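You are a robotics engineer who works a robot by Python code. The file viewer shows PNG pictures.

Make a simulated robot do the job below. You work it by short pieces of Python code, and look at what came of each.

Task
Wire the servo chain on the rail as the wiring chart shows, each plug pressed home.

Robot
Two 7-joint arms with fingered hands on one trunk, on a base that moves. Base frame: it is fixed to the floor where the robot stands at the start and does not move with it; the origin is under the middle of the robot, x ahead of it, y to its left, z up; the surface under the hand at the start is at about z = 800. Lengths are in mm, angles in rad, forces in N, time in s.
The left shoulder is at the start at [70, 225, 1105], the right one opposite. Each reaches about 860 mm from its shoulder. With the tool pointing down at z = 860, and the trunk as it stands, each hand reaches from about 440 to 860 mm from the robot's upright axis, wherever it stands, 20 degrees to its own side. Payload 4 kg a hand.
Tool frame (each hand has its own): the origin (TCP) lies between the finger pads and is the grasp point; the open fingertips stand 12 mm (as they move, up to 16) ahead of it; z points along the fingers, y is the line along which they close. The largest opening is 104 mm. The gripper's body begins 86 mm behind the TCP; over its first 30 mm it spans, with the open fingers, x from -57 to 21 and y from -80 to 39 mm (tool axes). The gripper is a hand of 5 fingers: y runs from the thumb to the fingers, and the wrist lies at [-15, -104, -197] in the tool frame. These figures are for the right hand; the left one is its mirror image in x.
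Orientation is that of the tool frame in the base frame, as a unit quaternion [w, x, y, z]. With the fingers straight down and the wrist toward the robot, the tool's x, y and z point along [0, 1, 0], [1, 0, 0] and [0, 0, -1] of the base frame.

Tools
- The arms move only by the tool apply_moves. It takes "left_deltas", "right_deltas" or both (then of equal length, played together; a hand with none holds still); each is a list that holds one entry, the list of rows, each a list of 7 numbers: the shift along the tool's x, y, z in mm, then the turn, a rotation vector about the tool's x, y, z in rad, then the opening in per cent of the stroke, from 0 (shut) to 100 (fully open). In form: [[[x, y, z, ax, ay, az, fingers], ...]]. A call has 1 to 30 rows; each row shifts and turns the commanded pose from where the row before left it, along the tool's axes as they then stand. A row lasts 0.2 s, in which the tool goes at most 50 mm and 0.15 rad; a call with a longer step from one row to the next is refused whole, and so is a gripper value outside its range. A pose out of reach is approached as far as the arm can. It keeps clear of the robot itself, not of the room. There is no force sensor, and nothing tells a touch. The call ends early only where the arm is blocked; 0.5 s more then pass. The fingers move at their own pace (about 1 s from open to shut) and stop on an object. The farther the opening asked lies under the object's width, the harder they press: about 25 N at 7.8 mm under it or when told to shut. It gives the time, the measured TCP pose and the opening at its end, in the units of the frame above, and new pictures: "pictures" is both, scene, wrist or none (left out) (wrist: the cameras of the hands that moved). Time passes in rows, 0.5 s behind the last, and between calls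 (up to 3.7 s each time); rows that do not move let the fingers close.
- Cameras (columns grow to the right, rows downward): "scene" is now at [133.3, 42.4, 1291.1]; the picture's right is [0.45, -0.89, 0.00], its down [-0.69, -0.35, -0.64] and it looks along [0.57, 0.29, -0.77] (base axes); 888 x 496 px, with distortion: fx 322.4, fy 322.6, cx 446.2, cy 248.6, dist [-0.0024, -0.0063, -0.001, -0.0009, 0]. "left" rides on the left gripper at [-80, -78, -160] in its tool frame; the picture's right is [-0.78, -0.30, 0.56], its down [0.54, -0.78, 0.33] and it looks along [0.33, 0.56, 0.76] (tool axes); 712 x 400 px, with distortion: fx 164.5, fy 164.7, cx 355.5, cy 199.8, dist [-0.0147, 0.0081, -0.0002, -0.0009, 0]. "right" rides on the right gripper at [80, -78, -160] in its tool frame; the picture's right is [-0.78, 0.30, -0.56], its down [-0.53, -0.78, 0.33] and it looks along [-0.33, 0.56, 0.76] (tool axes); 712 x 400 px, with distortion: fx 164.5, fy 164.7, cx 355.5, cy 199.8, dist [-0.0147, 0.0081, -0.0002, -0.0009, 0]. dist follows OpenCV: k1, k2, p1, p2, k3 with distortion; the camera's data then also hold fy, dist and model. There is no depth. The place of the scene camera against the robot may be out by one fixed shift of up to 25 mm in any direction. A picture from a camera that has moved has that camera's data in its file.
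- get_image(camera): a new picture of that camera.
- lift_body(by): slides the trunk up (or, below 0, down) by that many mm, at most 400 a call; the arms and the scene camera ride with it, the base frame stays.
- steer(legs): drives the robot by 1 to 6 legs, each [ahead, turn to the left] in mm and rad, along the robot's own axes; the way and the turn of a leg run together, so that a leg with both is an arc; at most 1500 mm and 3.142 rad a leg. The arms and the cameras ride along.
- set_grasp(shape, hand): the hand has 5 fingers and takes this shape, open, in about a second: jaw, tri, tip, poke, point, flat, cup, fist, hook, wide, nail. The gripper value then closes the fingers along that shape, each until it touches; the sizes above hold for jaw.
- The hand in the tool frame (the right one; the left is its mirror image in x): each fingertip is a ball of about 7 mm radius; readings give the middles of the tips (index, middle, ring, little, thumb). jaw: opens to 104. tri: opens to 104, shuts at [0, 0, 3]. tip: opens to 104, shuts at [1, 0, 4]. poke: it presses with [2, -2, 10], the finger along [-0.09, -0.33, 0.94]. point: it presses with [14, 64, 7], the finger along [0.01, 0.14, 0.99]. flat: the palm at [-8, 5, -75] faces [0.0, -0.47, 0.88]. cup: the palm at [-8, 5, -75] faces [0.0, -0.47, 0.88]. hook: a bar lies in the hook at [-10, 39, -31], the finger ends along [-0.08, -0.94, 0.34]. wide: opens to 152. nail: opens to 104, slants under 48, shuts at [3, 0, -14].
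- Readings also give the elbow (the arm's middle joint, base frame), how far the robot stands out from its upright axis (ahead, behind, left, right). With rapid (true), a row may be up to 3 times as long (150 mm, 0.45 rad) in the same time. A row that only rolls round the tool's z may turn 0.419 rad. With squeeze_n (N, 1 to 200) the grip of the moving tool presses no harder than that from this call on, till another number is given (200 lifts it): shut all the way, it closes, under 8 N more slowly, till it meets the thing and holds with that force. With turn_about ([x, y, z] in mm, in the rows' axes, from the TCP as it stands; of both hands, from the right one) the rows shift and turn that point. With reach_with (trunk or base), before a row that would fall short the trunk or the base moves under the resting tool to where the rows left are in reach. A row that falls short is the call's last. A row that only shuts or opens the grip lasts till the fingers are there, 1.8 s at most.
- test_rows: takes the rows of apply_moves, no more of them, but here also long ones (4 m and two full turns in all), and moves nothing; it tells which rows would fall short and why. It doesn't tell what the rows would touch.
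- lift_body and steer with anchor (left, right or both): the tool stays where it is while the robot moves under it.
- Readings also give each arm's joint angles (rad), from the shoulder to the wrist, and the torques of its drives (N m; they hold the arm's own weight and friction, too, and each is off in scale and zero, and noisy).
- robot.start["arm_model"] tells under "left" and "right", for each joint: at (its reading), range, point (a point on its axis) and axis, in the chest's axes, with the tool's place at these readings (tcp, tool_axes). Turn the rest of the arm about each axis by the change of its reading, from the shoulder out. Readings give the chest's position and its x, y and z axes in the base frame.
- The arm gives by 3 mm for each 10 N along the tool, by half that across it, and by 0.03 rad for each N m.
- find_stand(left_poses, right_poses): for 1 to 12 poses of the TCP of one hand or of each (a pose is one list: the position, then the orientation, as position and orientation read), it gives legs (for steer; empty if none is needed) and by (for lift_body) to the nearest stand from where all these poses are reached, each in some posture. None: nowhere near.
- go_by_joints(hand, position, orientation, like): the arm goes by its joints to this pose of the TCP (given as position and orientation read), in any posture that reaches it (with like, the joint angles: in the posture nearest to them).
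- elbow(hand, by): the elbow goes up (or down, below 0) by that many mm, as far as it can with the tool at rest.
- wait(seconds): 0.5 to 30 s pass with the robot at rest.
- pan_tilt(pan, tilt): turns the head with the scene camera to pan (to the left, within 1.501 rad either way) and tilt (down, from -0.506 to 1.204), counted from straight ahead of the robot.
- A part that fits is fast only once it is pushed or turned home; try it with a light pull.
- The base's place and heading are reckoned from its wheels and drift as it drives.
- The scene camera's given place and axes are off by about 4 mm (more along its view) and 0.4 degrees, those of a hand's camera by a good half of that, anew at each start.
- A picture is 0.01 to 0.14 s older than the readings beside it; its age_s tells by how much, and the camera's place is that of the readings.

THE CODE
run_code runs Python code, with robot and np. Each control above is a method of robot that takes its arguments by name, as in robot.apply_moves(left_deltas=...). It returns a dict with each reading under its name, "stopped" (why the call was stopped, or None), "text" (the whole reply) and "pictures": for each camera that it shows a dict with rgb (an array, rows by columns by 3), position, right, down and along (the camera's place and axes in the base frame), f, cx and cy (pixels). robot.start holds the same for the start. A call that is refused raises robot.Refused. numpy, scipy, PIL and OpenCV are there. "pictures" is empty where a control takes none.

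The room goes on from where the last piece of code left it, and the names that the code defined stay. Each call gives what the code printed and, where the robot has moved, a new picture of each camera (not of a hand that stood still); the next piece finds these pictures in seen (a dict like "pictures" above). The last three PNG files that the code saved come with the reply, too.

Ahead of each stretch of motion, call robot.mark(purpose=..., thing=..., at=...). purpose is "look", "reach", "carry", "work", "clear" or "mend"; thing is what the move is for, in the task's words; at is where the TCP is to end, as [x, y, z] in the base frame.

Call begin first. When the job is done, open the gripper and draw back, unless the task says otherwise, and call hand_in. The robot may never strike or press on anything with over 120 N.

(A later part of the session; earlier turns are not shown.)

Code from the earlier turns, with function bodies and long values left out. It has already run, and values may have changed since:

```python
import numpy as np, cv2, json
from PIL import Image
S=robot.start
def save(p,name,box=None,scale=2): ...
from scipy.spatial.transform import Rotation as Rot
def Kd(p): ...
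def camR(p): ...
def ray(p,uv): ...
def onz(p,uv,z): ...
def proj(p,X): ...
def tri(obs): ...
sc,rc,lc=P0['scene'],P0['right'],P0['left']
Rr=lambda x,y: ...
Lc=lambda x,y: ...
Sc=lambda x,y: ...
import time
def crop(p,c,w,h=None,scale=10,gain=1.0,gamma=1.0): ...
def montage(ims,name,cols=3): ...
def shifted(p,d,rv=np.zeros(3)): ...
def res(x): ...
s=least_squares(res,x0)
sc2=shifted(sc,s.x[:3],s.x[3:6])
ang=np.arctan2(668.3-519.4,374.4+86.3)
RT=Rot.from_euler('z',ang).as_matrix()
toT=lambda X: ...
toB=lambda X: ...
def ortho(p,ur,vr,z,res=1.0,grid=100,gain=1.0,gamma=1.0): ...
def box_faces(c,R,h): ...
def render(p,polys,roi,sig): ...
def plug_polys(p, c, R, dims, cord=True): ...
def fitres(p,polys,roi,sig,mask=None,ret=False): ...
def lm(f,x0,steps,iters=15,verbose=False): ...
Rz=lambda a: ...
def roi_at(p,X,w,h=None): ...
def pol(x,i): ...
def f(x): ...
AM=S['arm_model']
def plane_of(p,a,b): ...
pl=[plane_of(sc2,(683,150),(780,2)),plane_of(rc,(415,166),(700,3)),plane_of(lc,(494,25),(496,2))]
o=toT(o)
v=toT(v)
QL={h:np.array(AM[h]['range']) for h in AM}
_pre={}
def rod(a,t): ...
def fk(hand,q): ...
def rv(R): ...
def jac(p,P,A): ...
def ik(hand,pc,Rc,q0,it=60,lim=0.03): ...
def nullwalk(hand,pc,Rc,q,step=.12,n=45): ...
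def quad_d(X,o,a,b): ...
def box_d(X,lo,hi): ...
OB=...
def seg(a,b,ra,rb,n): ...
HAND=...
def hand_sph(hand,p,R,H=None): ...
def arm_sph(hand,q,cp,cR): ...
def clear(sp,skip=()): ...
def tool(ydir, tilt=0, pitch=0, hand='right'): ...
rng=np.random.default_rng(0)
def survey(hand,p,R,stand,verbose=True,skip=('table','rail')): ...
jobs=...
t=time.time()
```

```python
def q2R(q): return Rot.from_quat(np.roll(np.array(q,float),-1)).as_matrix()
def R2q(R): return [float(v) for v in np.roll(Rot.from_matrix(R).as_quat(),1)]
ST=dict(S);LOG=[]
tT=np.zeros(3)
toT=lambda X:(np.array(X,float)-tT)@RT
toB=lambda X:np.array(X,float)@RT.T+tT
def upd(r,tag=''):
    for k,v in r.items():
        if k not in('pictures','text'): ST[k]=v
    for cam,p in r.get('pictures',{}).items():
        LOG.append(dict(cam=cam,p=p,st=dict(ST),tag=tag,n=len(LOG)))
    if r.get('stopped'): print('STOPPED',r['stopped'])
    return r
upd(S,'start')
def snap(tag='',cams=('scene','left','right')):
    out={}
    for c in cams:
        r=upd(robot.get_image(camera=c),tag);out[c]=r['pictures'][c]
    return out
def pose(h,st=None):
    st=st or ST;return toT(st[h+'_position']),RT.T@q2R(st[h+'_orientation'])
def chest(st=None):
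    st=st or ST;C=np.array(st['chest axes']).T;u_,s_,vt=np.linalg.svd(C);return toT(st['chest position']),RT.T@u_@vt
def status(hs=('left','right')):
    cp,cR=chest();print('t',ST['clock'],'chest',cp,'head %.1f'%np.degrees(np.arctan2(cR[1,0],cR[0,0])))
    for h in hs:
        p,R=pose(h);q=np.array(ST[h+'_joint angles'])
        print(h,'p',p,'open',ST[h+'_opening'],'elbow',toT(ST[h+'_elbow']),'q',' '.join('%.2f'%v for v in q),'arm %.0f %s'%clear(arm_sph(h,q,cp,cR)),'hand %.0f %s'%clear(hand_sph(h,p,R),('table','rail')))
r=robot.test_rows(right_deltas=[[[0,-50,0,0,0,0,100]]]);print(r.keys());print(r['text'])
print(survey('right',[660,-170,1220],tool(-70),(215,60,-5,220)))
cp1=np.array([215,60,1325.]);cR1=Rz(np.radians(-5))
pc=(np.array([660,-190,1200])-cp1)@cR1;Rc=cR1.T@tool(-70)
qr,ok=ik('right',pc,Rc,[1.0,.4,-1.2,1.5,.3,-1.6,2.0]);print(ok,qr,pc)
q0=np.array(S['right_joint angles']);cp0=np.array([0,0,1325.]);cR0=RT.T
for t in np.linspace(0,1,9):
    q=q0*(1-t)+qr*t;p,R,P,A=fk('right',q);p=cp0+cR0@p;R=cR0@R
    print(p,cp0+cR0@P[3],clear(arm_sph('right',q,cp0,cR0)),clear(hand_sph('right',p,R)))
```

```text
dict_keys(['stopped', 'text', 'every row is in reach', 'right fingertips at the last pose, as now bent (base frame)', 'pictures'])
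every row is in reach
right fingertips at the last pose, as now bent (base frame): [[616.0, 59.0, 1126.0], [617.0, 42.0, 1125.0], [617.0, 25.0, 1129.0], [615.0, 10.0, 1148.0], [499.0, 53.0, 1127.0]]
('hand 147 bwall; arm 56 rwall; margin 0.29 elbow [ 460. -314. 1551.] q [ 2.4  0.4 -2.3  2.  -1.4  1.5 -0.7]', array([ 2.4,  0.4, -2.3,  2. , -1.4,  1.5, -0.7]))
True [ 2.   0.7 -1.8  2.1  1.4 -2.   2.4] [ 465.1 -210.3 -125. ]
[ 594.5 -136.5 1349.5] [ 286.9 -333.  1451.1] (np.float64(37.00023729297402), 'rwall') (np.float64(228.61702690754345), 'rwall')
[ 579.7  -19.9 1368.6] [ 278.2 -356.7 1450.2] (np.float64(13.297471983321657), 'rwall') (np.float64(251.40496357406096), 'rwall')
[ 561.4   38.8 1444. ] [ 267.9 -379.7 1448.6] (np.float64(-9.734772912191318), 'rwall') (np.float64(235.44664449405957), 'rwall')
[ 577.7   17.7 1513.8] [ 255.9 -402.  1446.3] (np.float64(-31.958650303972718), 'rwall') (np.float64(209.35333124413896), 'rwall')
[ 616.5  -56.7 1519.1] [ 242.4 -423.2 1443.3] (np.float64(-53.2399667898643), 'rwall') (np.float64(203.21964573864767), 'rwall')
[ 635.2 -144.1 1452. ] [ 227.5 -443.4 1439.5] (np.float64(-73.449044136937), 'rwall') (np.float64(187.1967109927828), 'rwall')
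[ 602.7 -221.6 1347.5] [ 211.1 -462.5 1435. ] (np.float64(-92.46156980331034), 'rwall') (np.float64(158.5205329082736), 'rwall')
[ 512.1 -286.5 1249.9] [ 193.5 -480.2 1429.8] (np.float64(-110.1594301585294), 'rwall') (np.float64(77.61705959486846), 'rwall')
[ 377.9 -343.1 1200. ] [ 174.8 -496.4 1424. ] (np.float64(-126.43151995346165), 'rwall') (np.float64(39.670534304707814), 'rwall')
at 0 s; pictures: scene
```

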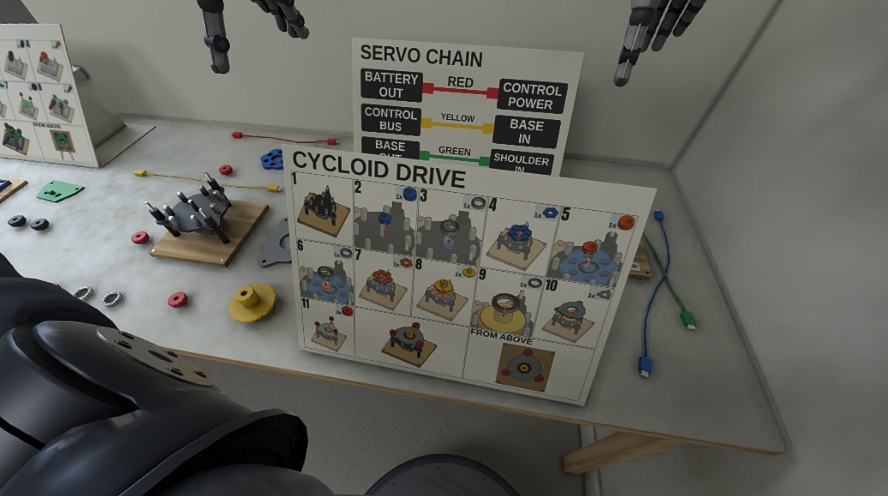

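```python
def swivel_list(hand,p,R,stand):
    cp=np.array([stand[0],stand[1],1105+stand[3]]);cR=Rz(np.radians(stand[2]))
    pc=(np.array(p)-cp)@cR;Rc=cR.T@R;sols=[]
    for t in range(12):
        q0=np.array([.8,.6,-.8,1.3,.8,-1.2,0])+rng.normal(0,1,7)*[.4,.3,.6,.3,.8,.2,1.2]
        q,ok=ik(hand,pc,Rc,q0)
        if ok and q[5]<0 and all(np.abs(q-s_).max()>.25 for s_ in sols): sols+=nullwalk(hand,pc,Rc,q)
    out=[]
    for q in sols:
        if q[5]>0: continue
        _,_,P,_=fk(hand,q);ax=P[5]-P[1];ax/=np.linalg.norm(ax);e=P[3]-P[1];dn=np.array([0,0,-1.]);dn-=ax*(dn@ax);dn/=np.linalg.norm(dn)
        sd=np.cross(ax,dn)*(1 if hand=='left' else -1);sw=np.degrees(np.arctan2(e@sd,e@dn))
        out.append((sw,clear(arm_sph(hand,q,cp,cR)),q))
    return out
def swv(hand,p,R,stand):
    o=swivel_list(hand,p,R,stand);s_=''
    for a in (0,30,60,90,120,150):
        c=[x for x in o if abs(x[0]-a)<7]
        s_+=' %10s'%('%.0f %s'%(c[0][1][0],c[0][1][1][:4]) if c else '-')
    return s_
jobs['R SHIN t0']=('right',[586,-227,852],tool(90,0))
jobs['R SHIN thick']=('right',[586,-227,852],tool(0,25))
jobs['R BASEOUT thick']=('right',[586,-162,852],tool(0,25))
for st in [(230,140,-18,220),(230,140,-5,220),(230,100,-10,300)]:
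    print(st)
    for k,(h,p,R) in jobs.items(): print('  %-16s'%k,swv(h,p,R,st))
```

```text
(230, 140, -18, 220)
  R green near           5 cyc     24 cyc     29 cyc   -15 rwal   -35 rwal          -
  R green far          -43 cyc     -3 cyc     45 cyc    57 rwal    66 char          -
  R blue far           -51 cyc     13 cyc     64 cyc    55 rwal    66 rwal          -
  R blue near                -    32 rwal    32 rwal    32 rwal   -22 rwal   -54 rwal
  R SHIN                     -     46 cyc    57 rwal    45 rwal    50 rwal          -
  R SHOUT               32 cyc    39 rwal    39 rwal   -25 rwal   -44 rwal          -
  R BASEIN              -8 cyc     31 cyc    41 rwal   -21 rwal   -24 rwal          -
  R POWER              -52 cyc    -53 cyc      2 cyc    41 char    41 char          -
  L BASEOUT            -35 cyc     10 cyc    41 char    41 char    41 char          -
  L ELBIN              -35 cyc     31 cyc    41 char    41 char    41 char          -
  L BUS                 -8 cyc    41 char    41 char    41 char    41 char          -
  L BAT                 -9 cyc     57 cyc     98 cyc   101 char   101 char          -
  L yelR                41 cyc    65 cycl    65 cycl    65 cycl    65 cycl    65 cycl
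  L redR                -2 cyc    61 cycl    70 cycl    95 cycl   104 char   104 char
  R SHIN t0                  -    57 rwal    29 rwal   -11 rwal    -8 rwal          -
  R SHIN thick          17 cyc    64 rwal    38 rwal   -26 rwal   -42 rwal          -
  R BASEOUT thick      -18 cyc     28 cyc     55 cyc    -3 rwal   -34 rwal          -
(230, 140, -5, 220)
  R green near          -4 cyc     16 cyc     29 cyc     5 rwal   -38 rwal          -
  R green far          -51 cyc      4 cyc     57 cyc    33 rwal    51 rwal          -
  R blue far           -48 cyc     18 cyc    60 rwal    28 rwal    39 rwal          -
  R blue near                -    32 rwal    32 rwal    32 rwal   -14 rwal   -49 rwal
  R SHIN                     -          -    53 rwal    14 rwal    19 rwal          -
  R SHOUT                3 cyc    39 rwal    39 rwal   -10 rwal   -44 rwal          -
  R BASEIN             -33 cyc      8 cyc     43 cyc    10 rwal   -33 rwal          -
  R POWER              -57 cyc    -44 cyc     -2 cyc    41 char    41 char          -
  L BASEOUT                  -          -    41 char          -          -          -
  L ELBIN              -53 cyc     15 cyc    41 char    41 char    41 char          -
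  L BUS                -39 cyc     33 cyc    41 char    41 char    41 char          -
  L BAT                 25 cyc     77 cyc   101 char   101 char   101 char          -
  L yelR                49 cyc    62 cycl    65 cycl    65 cycl    65 cycl          -
  L redR                69 cyc    60 cycl    78 cycl   104 char   104 char          -
  R SHIN t0                  -    57 rwal    33 rwal   -20 rwal   -24 rwal          -
  R SHIN thick          -3 cyc    64 rwal    64 rwal    -9 rwal   -44 rwal          -
  R BASEOUT thick      -33 cyc     17 cyc     52 cyc     7 rwal   -36 rwal          -
(230, 100, -10, 300)
  R green near           7 cyc     25 cyc     29 cyc     0 rwal   -43 rwal          -
  R green far          -43 cyc     11 cyc     61 cyc    56 rwal    66 char          -
  R blue far           -20 cyc     35 cyc    75 rwal    51 rwal    60 rwal          -
  R blue near          32 rwal    32 rwal    32 rwal    20 rwal   -50 rwal   -75 rwal
  R SHIN                20 cyc    57 rwal    57 rwal    32 rwal    35 rwal          -
  R SHOUT              39 rwal    39 rwal    39 rwal   -36 rwal   -58 rwal          -
  R BASEIN              -6 cyc     28 cyc     49 cyc   -11 rwal   -39 rwal          -
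  R POWER              -29 cyc    -12 cyc    41 char    41 char    41 char          -
  L BASEOUT             33 cyc    41 char    41 char    41 char          -          -
  L ELBIN              -27 cyc     16 cyc    41 char    41 char    41 char          -
  L BUS                -44 cyc     23 cyc    41 char    41 char    41 char          -
  L BAT                  4 cyc     54 cyc     92 cyc   101 char   101 char          -
  L yelR               65 cycl    65 cycl    65 cycl    65 cycl    65 cycl    65 cycl
  L redR                11 cyc     86 cyc    95 cycl   104 char   104 char   104 char
  R SHIN t0             22 cyc    57 rwal    15 rwal   -28 rwal   -28 rwal          -
  R SHIN thick          40 cyc    64 rwal    36 rwal   -36 rwal   -59 rwal   -43 rwal
  R BASEOUT thick        4 cyc     33 cyc    55 rwal   -13 rwal   -46 rwal          -
at 0 s; pictures: none, as the robot has not moved
```

```python
STAND=(230,130,-15,280)
robot.mark(purpose='reach',thing='green lead',at=[float(v) for v in toB([686,-294,810])])
r=upd(robot.lift_body(by=280));status()
snap('lifted')
a1=np.arctan2(130,230)+ang
r=upd(robot.steer(legs=[[0,float(a1)]]),'turned');print(r['text'][:300]);status()
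pp=snap('turned',('left','right'))
```

```text
t 4.0 chest [  -0.2    1.1 1382.7] head -17.9
left p [ 528.6  290.1 1420.4] open 103.9 elbow [ 247.1  500.2 1432.4] q 0.15 1.68 0.56 1.89 1.68 -1.59 0.38 arm 369 cyc hand 303 bwall
right p [ 595.6 -137.2 1408. ] open 103.5 elbow [ 286.1 -334.2 1511.4] q 1.96 0.07 -1.43 1.18 -1.86 1.59 -2.05 arm 38 rwall hand 228 rwall
clock: 6.7
left_position: [-41.2, 601.8, 1421.3]
left_orientation: [0.0, 0.365, 0.931, 0.0]
left_opening: 103.9
left_shape: jaw
left_fingertips: [[-6.1, 58.1, 2.5], [10.7, 58.9, 3.9], [28.8, 60.1, -0.6], [43.0, 56.8, -19.6], [-0.1, -58.5, 2.3]]
left_joint angles: [0.15, 1.682, 0.559, 1.894, 1.684, -
t 6.7 chest [   0.2    0.8 1382.7] head 29.3
left p [ 145.9  585.3 1421.3] open 103.9 elbow [-198.3  518.5 1434.2] q 0.15 1.68 0.56 1.89 1.68 -1.59 0.38 arm 512 gus hand 558 cyc
right p [ 505.3  344.8 1409. ] open 103.5 elbow [ 435.7  -16.6 1508.8] q 1.96 0.07 -1.43 1.18 -1.86 1.59 -2.05 arm 198 rwall hand 320 bwall
at 7 s; pictures: scene, right, left
```

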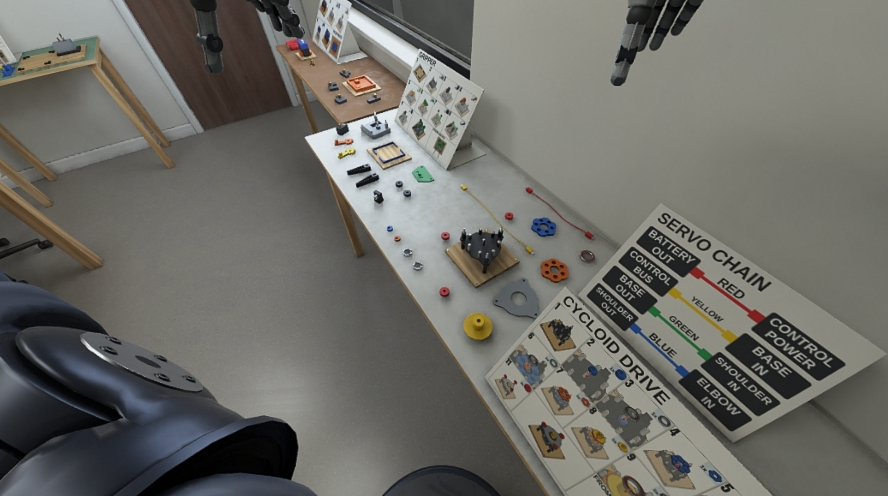

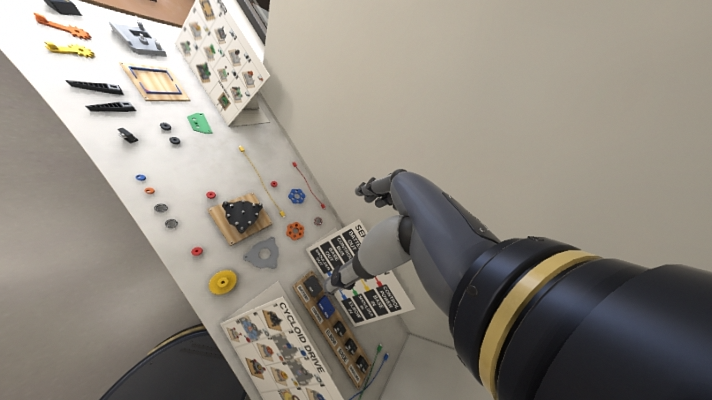

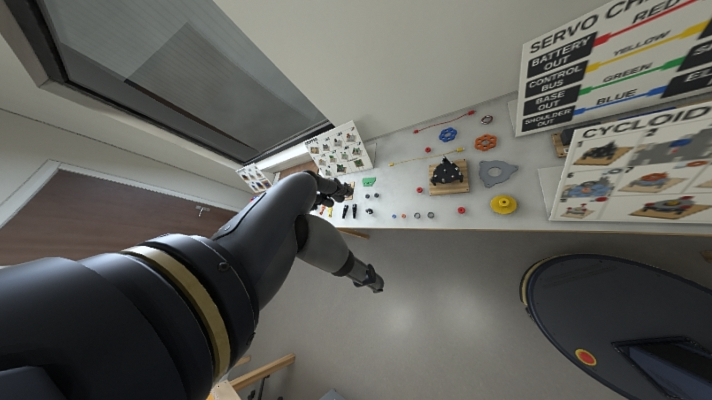

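```python
im,o=crop(pp['left'],(612,325),200,150,scale=7,gain=2,gamma=.6)
rx,ry,rh=ST['robot x, y, heading']
def rb(x,y,z): return np.array([rx,ry,0])+Rz(rh)@np.array([x,y,z])
for x in (-50,0,50):
  for y in (-70,70):
    P=[tuple(((proj(pp['left'],rb(x,y,z))-o+.5)*7).astype(int)) for z in (250,500,800)]
    cv2.polylines(im,[np.array(P)],False,{-50:(0,255,0),0:(255,255,0),50:(255,0,0)}[x],1)
    for q in P: cv2.circle(im,q,3,(255,255,255),-1)
Image.fromarray(im).save('a.png')
print(ST['stands out'])
```

```text
[685.0, 270.0, 618.0, 308.0]
at 7 s; pictures: a.png
```

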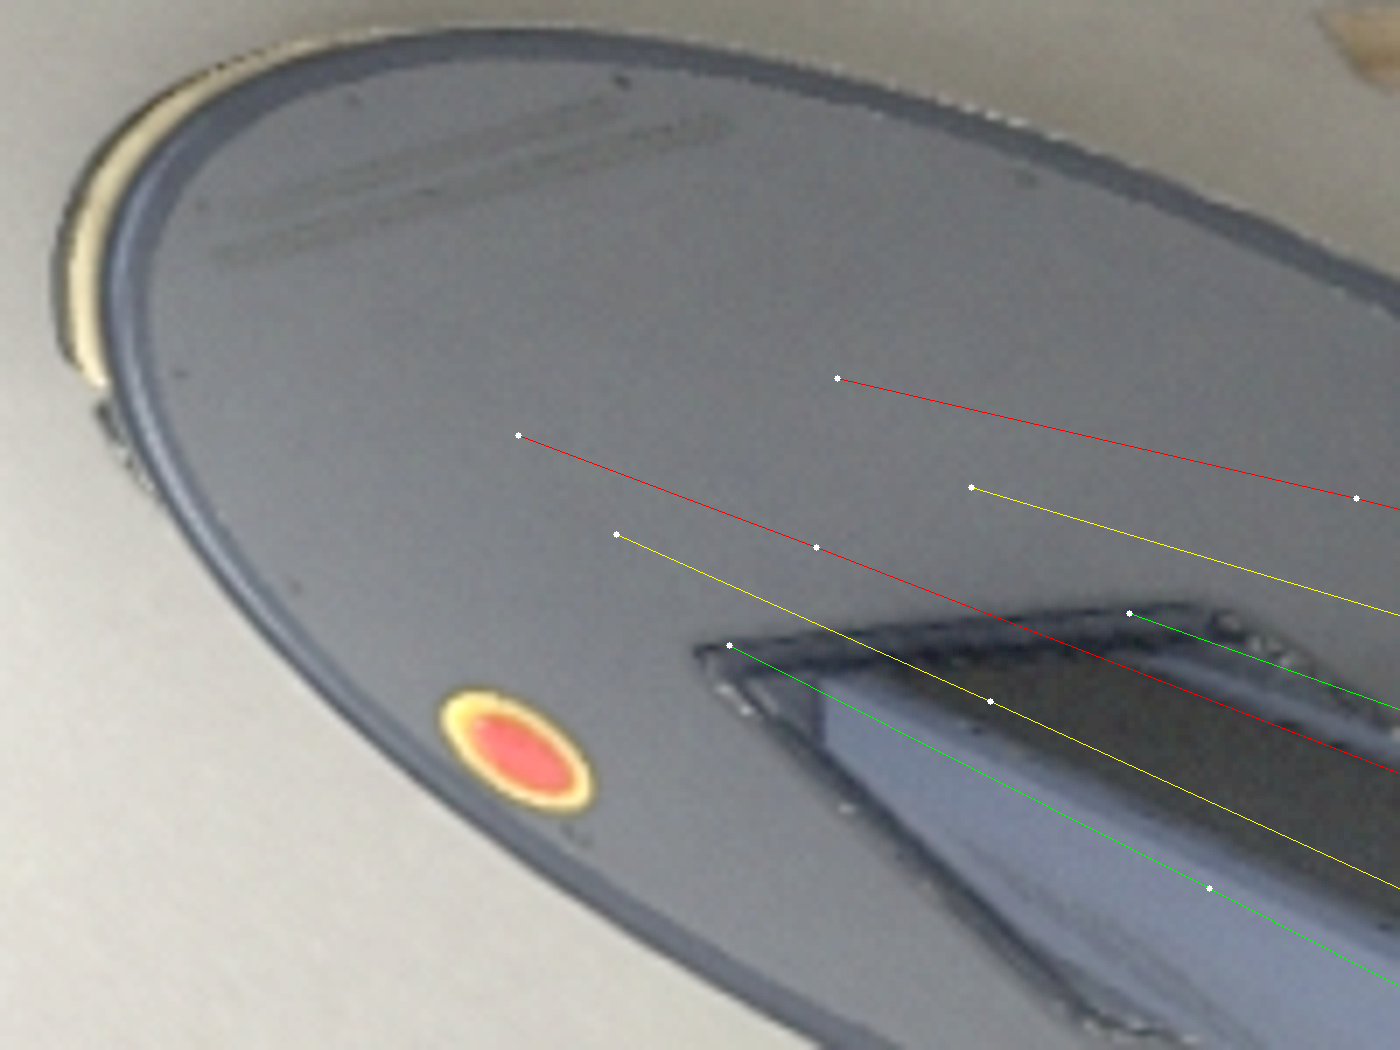

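```python
def pickq(hand,p,R,stand,sw):
    o=swivel_list(hand,p,R,stand)
    return min(o,key=lambda x:abs(x[0]-sw)) if o else None
for z,yd,pi in ((1130,-83,0),(1130,-60,10),(1110,-83,15),(1000,-83,0),(810,-83,0)):
    o=pickq('right',[660,-260,z],tool(yd,0,pi),STAND,60);print(z,yd,pi,o and (o[0],o[1],o[2].round(2).tolist()))
pR,RR=np.array([650,-250,1130.]),tool(-70,0,12)
o=pickq('right',pR,RR,STAND,60);qr=o[2];print(o)
cp1=np.array([230,130,1385.]);cR1=Rz(np.radians(-15));pc=(pR-cp1)@cR1;Rc=cR1.T@RR
q0=np.array(ST['right_joint angles']);cp0,cR0=chest()
for t in np.linspace(0,1,9):
    q=q0*(1-t)+qr*t;p,R,P,A=fk('right',q);p=cp0+cR0@p;R=cR0@R
    print(p,cp0+cR0@P[3],'%.0f %s'%clear(arm_sph('right',q,cp0,cR0)),'%.0f %s'%clear(hand_sph('right',p,R)))
for hd in np.linspace(29,-15,6):
    cR=Rz(np.radians(hd));print(hd,'%.0f %s'%clear(arm_sph('right',qr,cp1,cR)),'%.0f %s'%clear(hand_sph('right',cp1+cR@pc,cR@Rc)))
```

```text
1130 -83 0 (np.float64(86.41565516122044), (np.float64(-10.924822217163808), 'rwall'), [1.38, 0.79, -1.51, 1.92, 0.91, -1.97, 2.22])
1130 -60 10 (np.float64(71.04088185667598), (np.float64(-8.289431400499438), 'rwall'), [0.97, 0.82, -1.13, 2.11, 0.38, -1.97, 1.7])
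1110 -83 15 (np.float64(103.21465670240494), (np.float64(18.844121596167497), 'rwall'), [1.58, 0.63, -1.94, 1.91, 0.9, -1.96, 2.47])
1000 -83 0 (np.float64(58.66624548705708), (np.float64(45.55249027185505), 'rwall'), [0.68, 0.62, -0.96, 1.76, 0.28, -1.95, 1.91])
810 -83 0 (np.float64(60.62740140191814), (np.float64(20.486334939504147), 'cyc'), [0.55, 0.44, -1.1, 1.22, 0.13, -1.47, 2.04])
(np.float64(95.02960624673514), (np.float64(-8.397020866520904), 'rwall'), array([ 1.5,  0.8, -1.8,  2.1,  0.7, -2. ,  2.2]))
[ 504.2  344.2 1408.7] [ 438.7  -14.8 1510. ] 198 rwall 321 bwall
[ 432.3  412.3 1400.5] [ 457.8  -37.1 1490.7] 198 rwall 334 cyc
[ 391.4  442.7 1444.4] [ 473.7  -61.1 1470.5] 198 rwall 348 cyc
[ 420.9  441.1 1489.6] [ 486.1  -86.4 1450. ] 198 rwall 303 bwall
[ 501.8  413.4 1482.2] [ 494.9 -113.1 1429.5] 198 rwall 279 cyc
[ 582.8  358.6 1409.2] [ 500.1 -140.7 1409.7] 198 rwall 217 cyc
[ 624.6  273.8 1298.5] [ 501.7 -169.2 1391. ] 198 rwall 224 cyc
[ 615.9  158.9 1191.5] [ 499.7 -198.2 1373.9] 172 rwall 170 cyc
[ 566.1   22.  1127.3] [ 494.4 -227.5 1358.9] 143 rwall 108 cyc
29.0 102 bwall 50 bwall
20.2 143 bwall 51 chart
11.399999999999999 131 rwall 57 chart
2.599999999999998 74 rwall 67 chart
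-6.200000000000003 27 rwall 113 chart
-15.0 -8 rwall 134 rwall
at 7 s; pictures: none, as the robot has not moved
```

```python
for p,yd,ti in (([650,-230,1130],-50,20),([680,-250,1130],-70,25),([690,-250,1120],-83,30)):
  for sw in (50,70):
    o=pickq('right',p,tool(yd,ti),STAND,sw);print(p,yd,ti,o and (round(o[0]),'%.0f %s'%o[1],o[2].round(2).tolist()))
for sw in (50,60,70,80,90):
    o=pickq('right',[686,-294,810],tool(-83),STAND,sw);print(round(o[0]),'%.0f %s'%o[1],o[2].round(2).tolist())
for sw in (30,40,50,60,70,80,90):
    o=pickq('right',[446,-337,810],tool(-84),STAND,sw);print('near',round(o[0]),'%.0f %s'%o[1],o[2].round(2).tolist())
```

```text
[650, -230, 1130] -50 20 (48, '26 rwall', [0.38, 0.74, -0.4, 2.27, 0.38, -1.67, 1.39])
[650, -230, 1130] -50 20 (69, '-31 rwall', [0.66, 1.01, -0.8, 2.27, 0.53, -1.52, 1.7])
[680, -250, 1130] -70 25 (49, '32 rwall', [0.5, 0.69, -0.54, 2.17, 0.21, -1.79, 1.73])
[680, -250, 1130] -70 25 (69, '-21 rwall', [0.79, 0.92, -0.94, 2.17, 0.41, -1.69, 2.04])
[690, -250, 1120] -83 30 (48, '45 rwall', [0.52, 0.64, -0.64, 2.12, 0.06, -1.86, 1.97])
[690, -250, 1120] -83 30 (69, '-9 rwall', [0.84, 0.85, -1.06, 2.12, 0.32, -1.8, 2.31])
48 14 cyc [0.5, 0.35, -0.82, 1.07, -0.04, -1.39, 1.83]
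60 35 cyc [0.59, 0.41, -1.04, 1.07, 0.12, -1.38, 1.94]
69 49 cyc [0.67, 0.44, -1.2, 1.07, 0.24, -1.37, 2.02]
79 64 cyc [0.76, 0.47, -1.39, 1.07, 0.37, -1.34, 2.11]
90 66 chart [0.86, 0.47, -1.61, 1.07, 0.51, -1.3, 2.21]
near 29 22 cyc [-0.36, 0.26, 0.01, 1.76, -0.4, -1.24, 1.41]
near 42 29 cyc [-0.35, 0.43, -0.15, 1.76, -0.31, -1.3, 1.59]
near 51 29 cyc [-0.32, 0.55, -0.27, 1.76, -0.24, -1.34, 1.72]
near 62 29 cyc [-0.26, 0.68, -0.43, 1.76, -0.16, -1.37, 1.87]
near 69 29 cyc [-0.21, 0.76, -0.54, 1.76, -0.11, -1.38, 1.96]
near 79 29 cyc [-0.09, 0.87, -0.75, 1.76, -0.02, -1.39, 2.11]
near 91 2 rwall [0.12, 0.97, -1.05, 1.76, 0.07, -1.38, 2.28]
at 7 s; pictures: none, as the robot has not moved
```

```python
STAND=(235,132,-14,278)
pR,RR=np.array([660,-225,1135.]),tool(-70,25)
o=pickq('right',pR,RR,STAND,47);qr=o[2];print(o)
cp1=np.array([235,132,1383.]);cR1=Rz(np.radians(-14));pc=(pR-cp1)@cR1;Rc=cR1.T@RR
q0=np.array(ST['right_joint angles']);cp0,cR0=chest();mins=[]
for t in np.linspace(0,1,12):
    q=q0*(1-t)+qr*t;p,R,P,A=fk('right',q);p=cp0+cR0@p;R=cR0@R
    mins+=[clear(arm_sph('right',q,cp0,cR0)),clear(hand_sph('right',p,R))]
for t in np.linspace(0,1,8):
    c=cp0*(1-t)+cp1*t;mins+=[clear(arm_sph('right',qr,c,cR0)),clear(hand_sph('right',c+cR0@pc,cR0@Rc))]
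for hd in np.linspace(29,-14,9):
    cR=Rz(np.radians(hd));mins+=[clear(arm_sph('right',qr,cp1,cR)),clear(hand_sph('right',cp1+cR@pc,cR@Rc))]
print(sorted(mins)[:5])
if min(mins)[0]>15:
    try:
        r=upd(robot.go_by_joints(hand='right',position=[float(v) for v in toB(cp0+cR0@pc)],orientation=R2q(RT@cR0@Rc),like=[float(v) for v in qr]))
        status()
    except robot.Refused as e: print('refused',e)
```

```text
(np.float64(48.10800116653725), (np.float64(37.11563909542036), 'rwall'), array([ 0.5,  0.7, -0.5,  2.3,  0.2, -1.9,  1.8]))
[(np.float64(37.11563909542036), 'rwall'), (np.float64(47.42914539472963), 'rwall'), (np.float64(56.19899793795386), 'cyc'), (np.float64(56.93996269669435), 'bwall'), (np.float64(57.12463082648867), 'bwall')]
t 11.7 chest [  -0.5    1.3 1382.8] head 29.2
left p [ 146.4  585.6 1420.1] open 103.9 elbow [-200.2  520.3 1433.8] q 0.15 1.68 0.56 1.89 1.68 -1.59 0.38 arm 512 gus hand 557 cyc
right p [ 553.5   31.  1132.8] open 103.9 elbow [ 388.8 -280.5 1165.3] q 0.47 0.72 -0.56 2.29 0.21 -1.88 1.80 arm 90 rwall hand 106 cyc
at 12 s; pictures: scene, right
```

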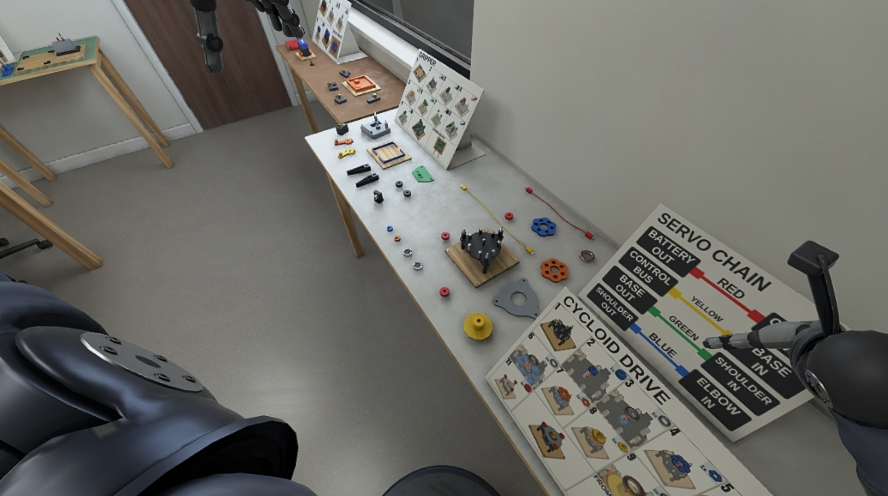

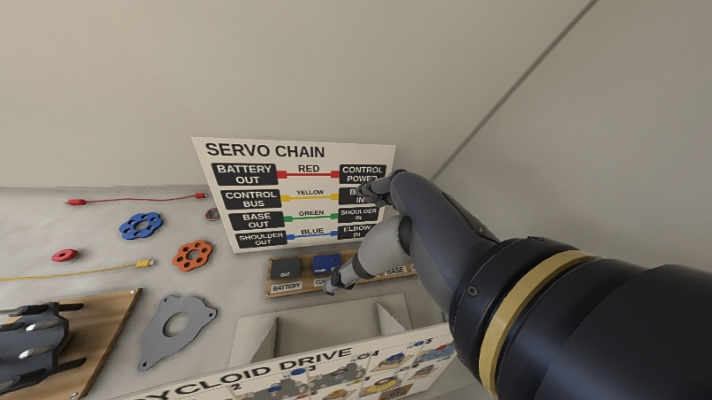

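```python
snap('ready',('right',))
r=upd(robot.steer(legs=[[269,0],[0,float(np.radians(-14-29.25))]]),'stand');status()
r=upd(robot.pan_tilt(pan=-0.2,tilt=1.0),'stand')
pp=snap('stand',('left','right'));pp['scene']=r['pictures']['scene']
print({k:v for k,v in pp['scene'].items() if k!='rgb'})
```

```text
t 15.8 chest [ 229.1  127.5 1383. ] head -14.3
left p [ 737.4  452.5 1420.6] open 103.8 elbow [ 441.7  643.5 1432.3] q 0.15 1.68 0.56 1.90 1.68 -1.59 0.38 arm 202 bwall hand 97 bwall
right p [ 651.2 -230.5 1135.2] open 103.9 elbow [ 314.3 -341.2 1160.5] q 0.47 0.72 -0.56 2.29 0.21 -1.88 1.79 arm 28 rwall hand 141 rwall
{'position': array([ 310.8,  183.5, 1558.7]), 'right': array([-0.1, -1. ,  0. ]), 'down': array([-0.8,  0.1, -0.5]), 'along': array([ 0.5, -0.1, -0.8]), 'f': 322.4, 'cx': 446.2, 'cy': 248.6, 'fy': 322.6, 'dist': array([-0., -0., -0., -0.,  0.]), 'model': 'radial', 'age_s': 0.032}
at 17 s; pictures: scene, right, left
```

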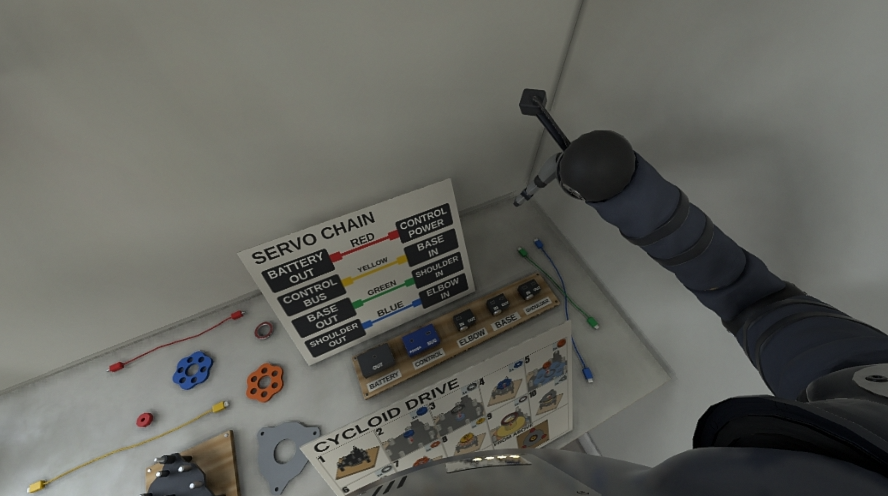

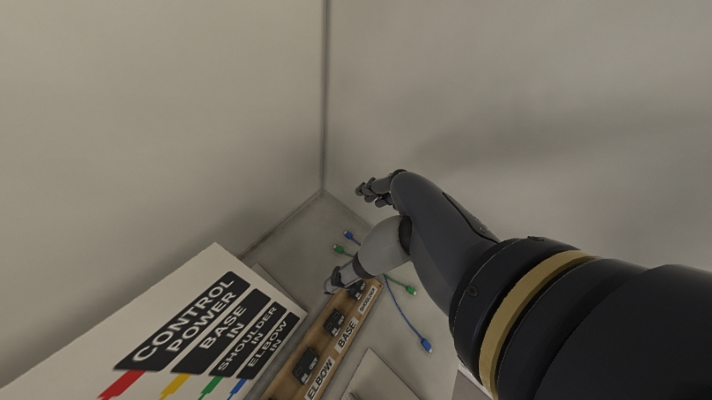

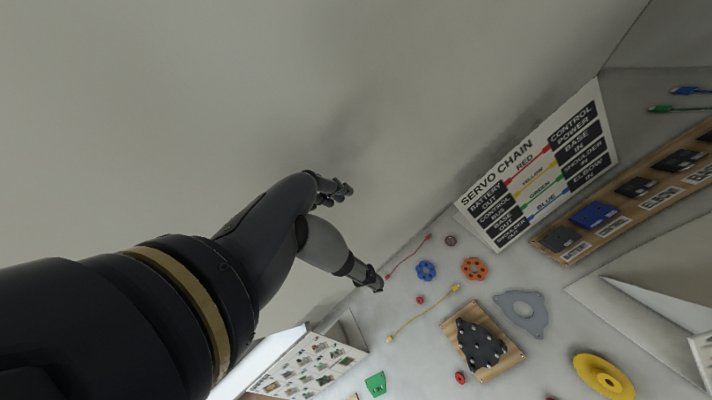

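```python
SCS=s.x[:3].copy()   # scene camera shift in robot axes at heading 0
def scfix(p,st=None):
    st=st or ST;return shifted(p,Rz(st['robot x, y, heading'][2])@SCS)
ims=[ortho(p,(490,720),(-380,220),812,res=.4,grid=50,gain=1.5,gamma=.8) for p in (rc,scfix(pp['scene']),pp['left'],pp['right'])]
montage(ims[:2],'a.png',1);montage(ims[2:],'b.png',1)
for h in ('left','right'):
    p=pp[h];P=np.array(ST[h+'_position']);R=q2R(ST[h+'_orientation'])
    print(h,(p['position']-P)@R);print(np.round(R.T@camR(p),4).tolist())
print(ST['right_orientation'],ST['right_position'],pp['right']['along'].tolist())
```

```text
left [ -81.   -78.  -157.6]
[[-0.7753, 0.5369, 0.3325], [-0.2978, -0.7751, 0.5572], [0.5569, 0.333, 0.7609]]
right [  80.6  -77.4 -157.4]
[[-0.7762, -0.5343, -0.3346], [0.2946, -0.7767, 0.5568], [-0.5574, 0.3336, 0.7603]]
[-0.069, 0.924, 0.315, 0.204] [690.7, -19.5, 1135.0] [0.3534, -0.4316, -0.8299]
at 17 s; pictures: a.png, b.png
```

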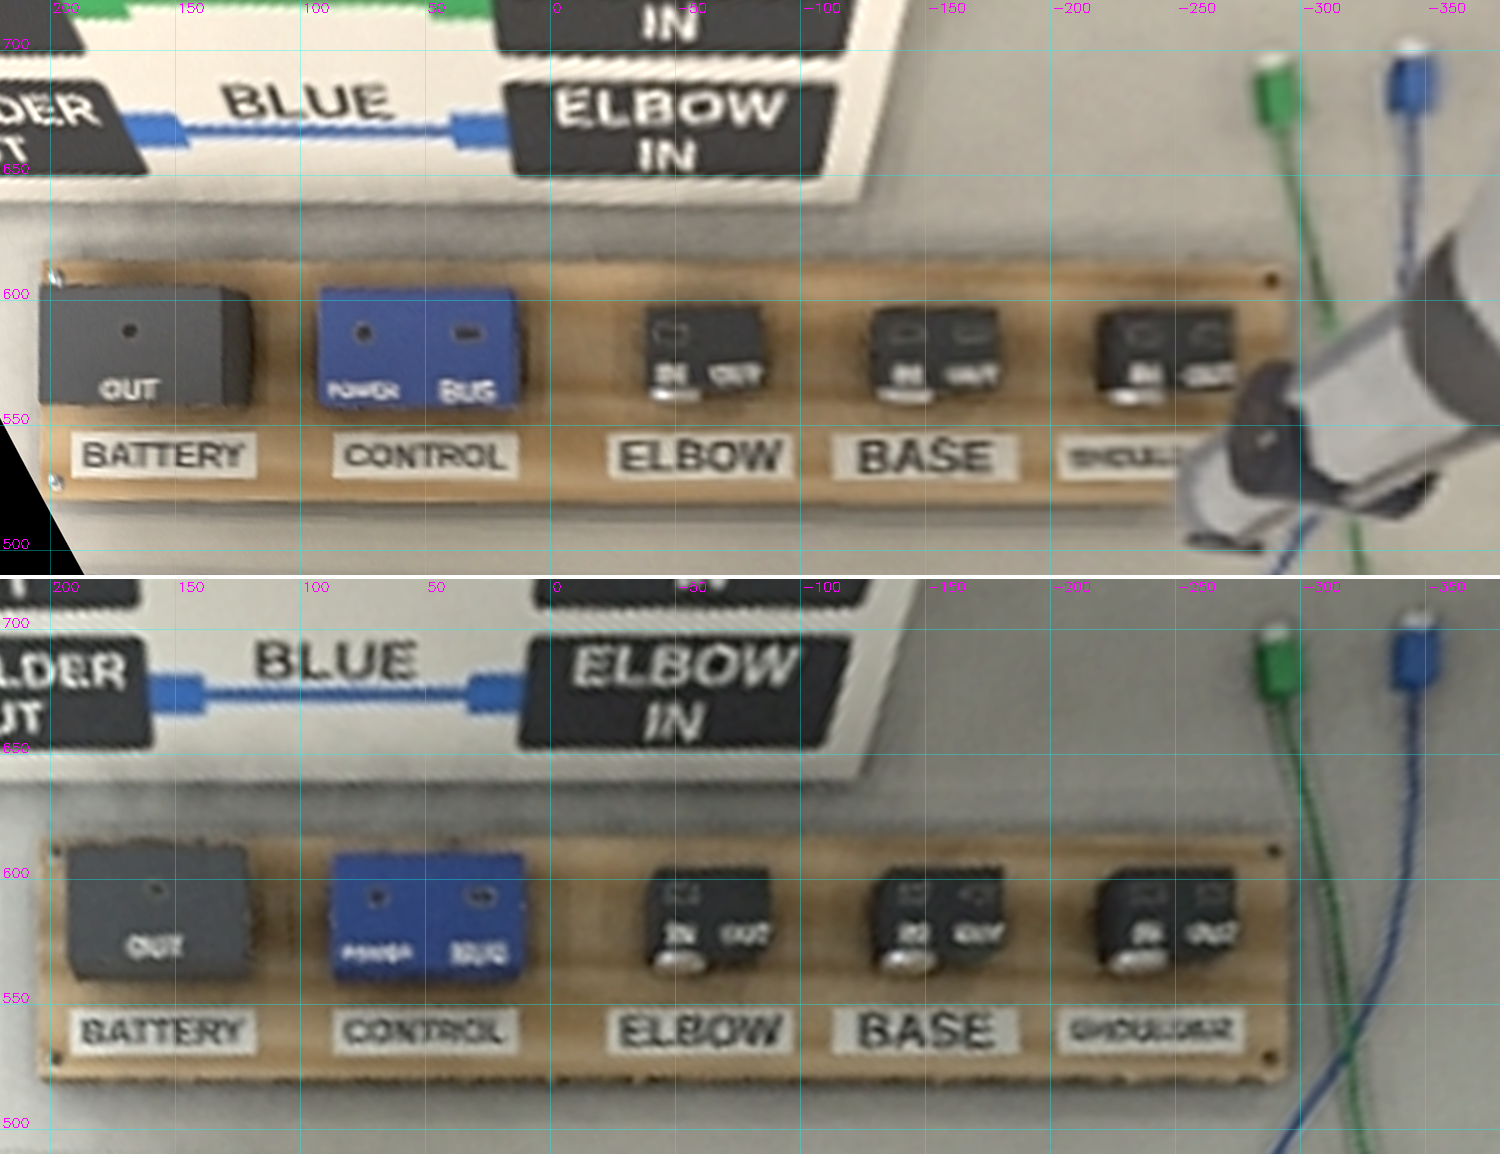

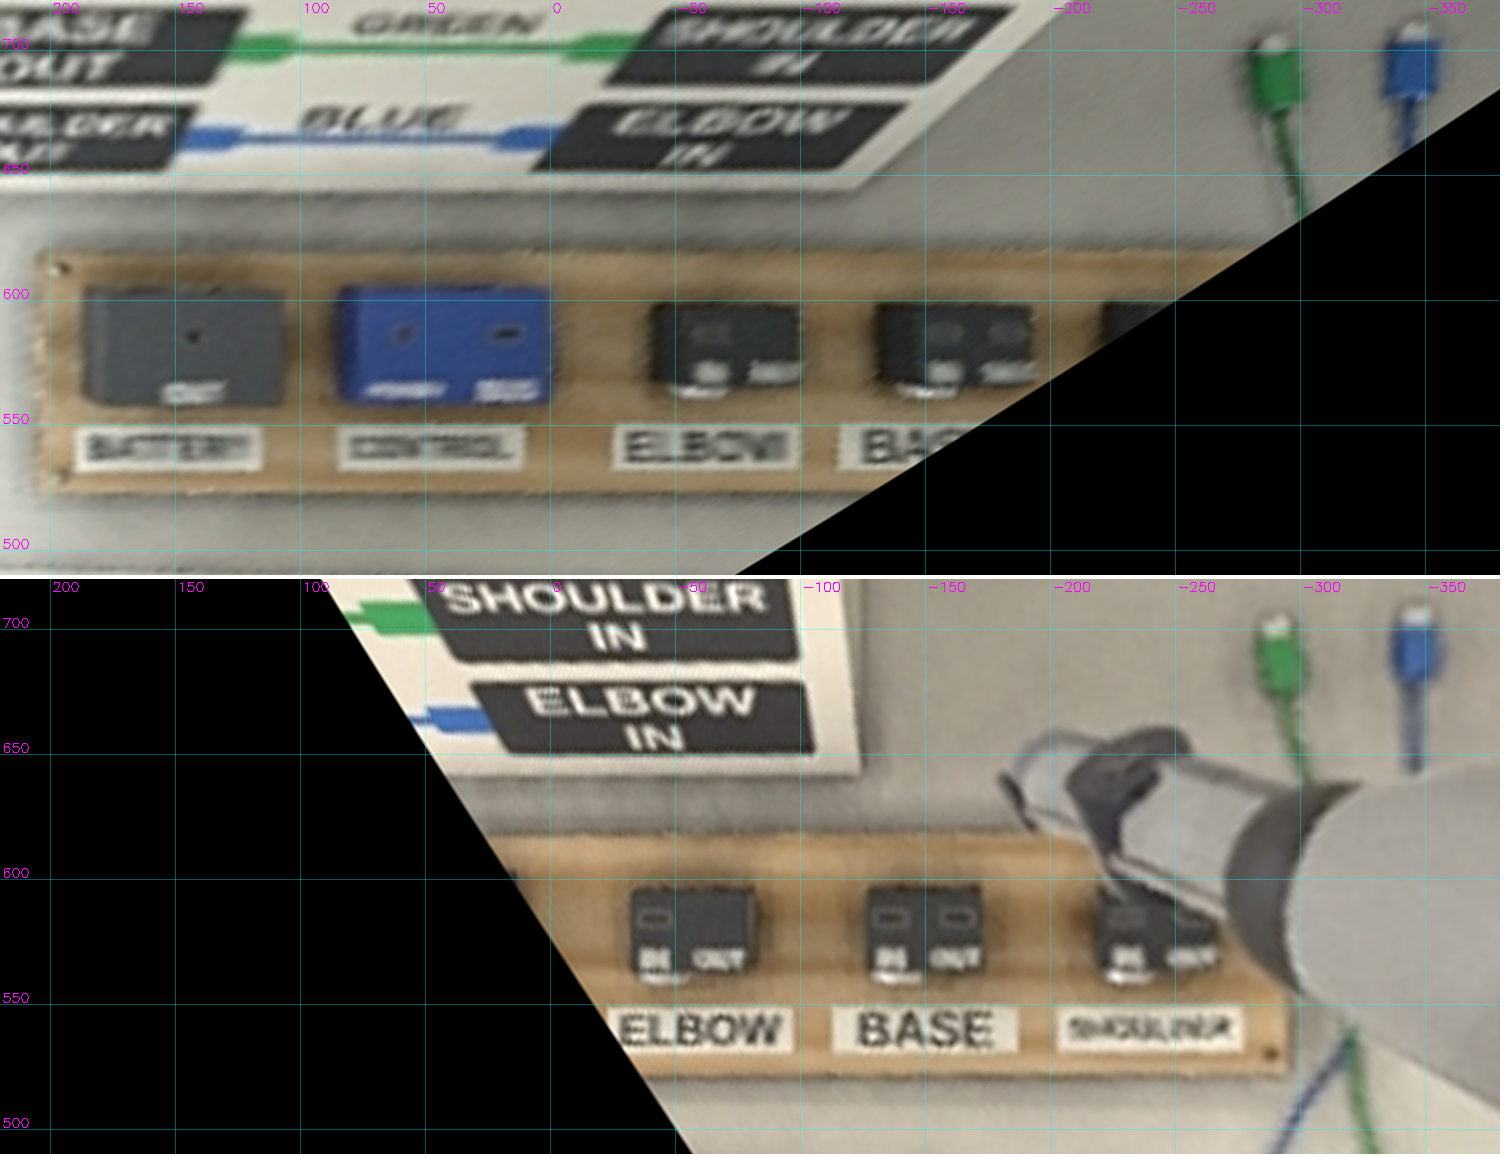

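```python
for L in LOG:
    h=L['cam']
    if h=='scene':
        st=L['st'];C=np.array(st['chest axes']).T;print(L['tag'],h,(L['p']['position']-st['chest position'])@C,st['head pan, tilt'],st['clock']);continue
    p=L['p'];P=np.array(L['st'][h+'_position']);R=q2R(L['st'][h+'_orientation'])
    print(L['tag'],h,(p['position']-P)@R,P,p['position'],L['st']['clock'],L['st']['chest position'])
r=robot.get_image(camera='right');print(r['text']);print(r['pictures']['right']['position'])
r=robot.get_image(camera='right');print(r['pictures']['right']['position'])
```

```text
start scene [133.8  42.7 186.1] [0.469, 0.883] 0.0
start right [  80.1  -76.5 -159.6] [ 607.6   52.6 1128.7] [ 531.6  132.7 1288.5] 0.0 [-0.5, -0.3, 1105.0]
start left [ -80.1  -80.  -159.6] [ 414.6  440.3 1140.4] [ 334.6  360.2 1300. ] 0.0 [-0.5, -0.3, 1105.0]
lifted scene [134.   41.3 186.5] [0.469, 0.883] 4.0
lifted left [ -79.5  -77.8 -159.7] [ 413.8  438.6 1420.4] [ 336.2  359.3 1580.3] 4.0 [-0.5, 1.0, 1382.7]
lifted right [  80.5  -78.7 -159.6] [ 608.9   52.6 1408. ] [ 530.7  133.1 1567.8] 4.0 [-0.5, 1.0, 1382.7]
turned scene [133.2  40.8 186.4] [0.469, 0.883] 6.7
turned left [ -81.5  -77.3 -159.3] [ -41.2  601.8 1421.3] [ -33.9  489.7 1580.6] 6.7 [-0.0, 0.8, 1382.7]
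turned right [  79.1  -78.2 -158.9] [ 374.8  483.5 1409. ] [ 263.8  479.5 1568. ] 6.7 [-0.0, 0.8, 1382.7]
ready right [  80.9  -78.2 -160.8] [ 517.2  199.7 1132.8] [ 440.7  217.4 1312.7] 11.7 [-0.9, 1.1, 1382.8]
stand scene [132.1  42.9 186.2] [0.469, 0.883] 15.8
stand scene [131.7 -17.4 174.4] [-0.199, 1.002] 17.2
stand left [ -81.   -78.  -157.6] [ 563.2  655.8 1421.6] [ 490.5  570.  1579.2] 17.2 [178.2, 192.6, 1384.3]
stand right [  80.6  -77.4 -157.4] [ 690.7  -19.5 1135. ] [ 648.8   46.1 1311.6] 17.2 [178.2, 192.6, 1384.3]
taken
[ 648.8   46.1 1311.6]
[ 648.8   46.1 1311.6]
at 17 s; pictures: none, as the robot has not moved
```

```python
from scipy.spatial.transform import Slerp
from scipy.interpolate import PchipInterpolator
CMD={h:pose(h) for h in ('left','right')};GR={'left':100.,'right':100.}
def path(start,way,n,ease=True):
    # way: list of (p,R,grip); smooth curve through them, n rows
    P=np.array([start[0]]+[w[0] for w in way],float);Rs=Rot.from_matrix(np.array([start[1]]+[w[1] for w in way]));G=[start[2]]+[w[2] for w in way]
    d=np.maximum(np.linalg.norm(np.diff(P,axis=0),axis=1)/50,(Rs[:-1].inv()*Rs[1:]).magnitude()/.15)+1e-3
    s_=np.r_[0,np.cumsum(d)];s_/=s_[-1]
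    t=np.arange(1,n+1)/n
    if ease and n>3:
        w=np.minimum(1,np.minimum(np.arange(n)+1,n-np.arange(n))/(2.5 if n>7 else 2));t=np.cumsum(w)/w.sum()
    t=np.clip(t,0,1)
    Pi=PchipInterpolator(s_,P)(t);Ri=Slerp(s_,Rs)(t).as_matrix();Gi=np.interp(t,s_,G)
    return list(zip(Pi,Ri,Gi))
def rows_of(start,traj):
    p,R=start[:2];rows=[]
    for p2,R2,g in traj:
        rows.append([float(v) for v in np.r_[(p2-p)@R,rv(R.T@R2),np.clip(g,0,100)]]);p,R=p2,R2
    return rows
def plan(n=None,vmax=42,wmax=.13,**ways):
    nn=n or 1
    while True:
        T={h:path((*CMD[h],GR[h]),w,nn) for h,w in ways.items()}
        ok=all(np.linalg.norm(r[:3])<=(49.5 if n else vmax) and np.linalg.norm(r[3:6])<=(.149 if n else wmax) for h in T for r in rows_of(CMD[h],T[h]))
        if ok: return T
        nn+=1
def predict(T,verbose=True,q0=None,every=1):
    cp,cR=chest();out={}
    for h,tr in T.items():
        q=np.array(ST[h+'_joint angles'] if q0 is None else q0[h]);p0,R0,_,_=fk(h,q)
        pm,Rm=CMD[h];dp=p0-(pm-cp)@cR if q0 is None else 0;out[h]=[]
        for i,(p,R,g) in enumerate(tr):
            q,ok=ik(h,(p-cp)@cR+dp,cR.T@R,q,lim=.01);sp=arm_sph(h,q,cp,cR);hs=hand_sph(h,p,R);out[h].append((q,np.r_[sp[6:],hs]))
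            if verbose and (i%every==0 or i==len(tr)-1): print(h[0],i,p.round(),'ok' if ok else 'FAIL','elb',sp[6,:3].round(),'arm %.0f %s'%clear(sp),'hand %.0f %s'%clear(hs,('table','rail')),' '.join('%.2f'%v for v in q))
    if len(T)==2 and verbose: print('hand-hand',[int(gap(a[1],b[1])) for a,b in zip(out['left'],out['right'])])
    return out
def gap(A,B): return (np.linalg.norm(A[:,None,:3]-B[None,:,:3],axis=2)-A[:,None,3]-B[None,:,3]).min()
def test(T):
    r=robot.test_rows(**{h+'_deltas':[rows_of(CMD[h],T[h])[:30]] for h in T});print([l for l in r['text'].split('\n') if 'fingertips' not in l]);return r
def go(T,tag='',**kw):
    n=len(next(iter(T.values())))
    for i in range(0,n,30):
        r=upd(robot.apply_moves(**{h+'_deltas':[rows_of(CMD[h],T[h][i:i+30])] for h in T},**kw),tag)
        for h in T:
            e=T[h][i:i+30][-1];CMD[h]=(e[0],e[1]);GR[h]=e[2]
            p,R=pose(h);err=p-e[0];ea=np.degrees(rv(R@e[1].T))
            print(h,'err',err,'deg',ea)
            if np.linalg.norm(err)>8 or r.get('stopped'): CMD[h]=(p,R);print('resync',r['text'][:200]);status();return r
    status(tuple(T));return r
def mark(purpose,thing,at): robot.mark(purpose=purpose,thing=thing,at=[float(v) for v in toB(at)])
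T=plan(right=[([682,-280,1000],tool(-80,12),40),([688,-294,860],tool(-83),24)])
_=predict(T);_=test(T)
```

```text
r 0 [ 656. -238. 1121.] ok elb [ 315. -340. 1162.] arm 30 rwall hand 134 rwall 0.46 0.71 -0.57 2.25 0.19 -1.86 1.79
r 1 [ 664. -251. 1093.] ok elb [ 316. -337. 1159.] arm 33 rwall hand 123 rwall 0.46 0.70 -0.60 2.15 0.17 -1.83 1.79
r 2 [ 673. -265. 1058.] ok elb [ 320. -330. 1153.] arm 40 rwall hand 112 rwall 0.46 0.67 -0.64 2.02 0.13 -1.79 1.79
r 3 [ 680. -276. 1021.] ok elb [ 327. -321. 1147.] arm 49 rwall hand 104 rwall 0.46 0.64 -0.67 1.90 0.10 -1.76 1.80
r 4 [ 683. -282.  984.] ok elb [ 333. -310. 1141.] arm 60 rwall hand 99 rwall 0.47 0.60 -0.71 1.77 0.07 -1.73 1.81
r 5 [ 685. -288.  946.] ok elb [ 340. -300. 1135.] arm 66 cyc hand 82 chart 0.47 0.55 -0.74 1.63 0.06 -1.67 1.80
r 6 [ 687. -292.  908.] ok elb [ 351. -287. 1129.] arm 53 cyc hand 57 chart 0.49 0.50 -0.77 1.48 0.04 -1.62 1.80
r 7 [ 688. -294.  876.] ok elb [ 361. -274. 1125.] arm 44 cyc hand 45 chart 0.50 0.45 -0.79 1.35 0.03 -1.57 1.80
r 8 [ 688. -294.  860.] ok elb [ 367. -266. 1124.] arm 37 cyc hand 42 chart 0.51 0.43 -0.81 1.27 0.02 -1.54 1.80
['every row is in reach']
at 17 s; pictures: scene
```

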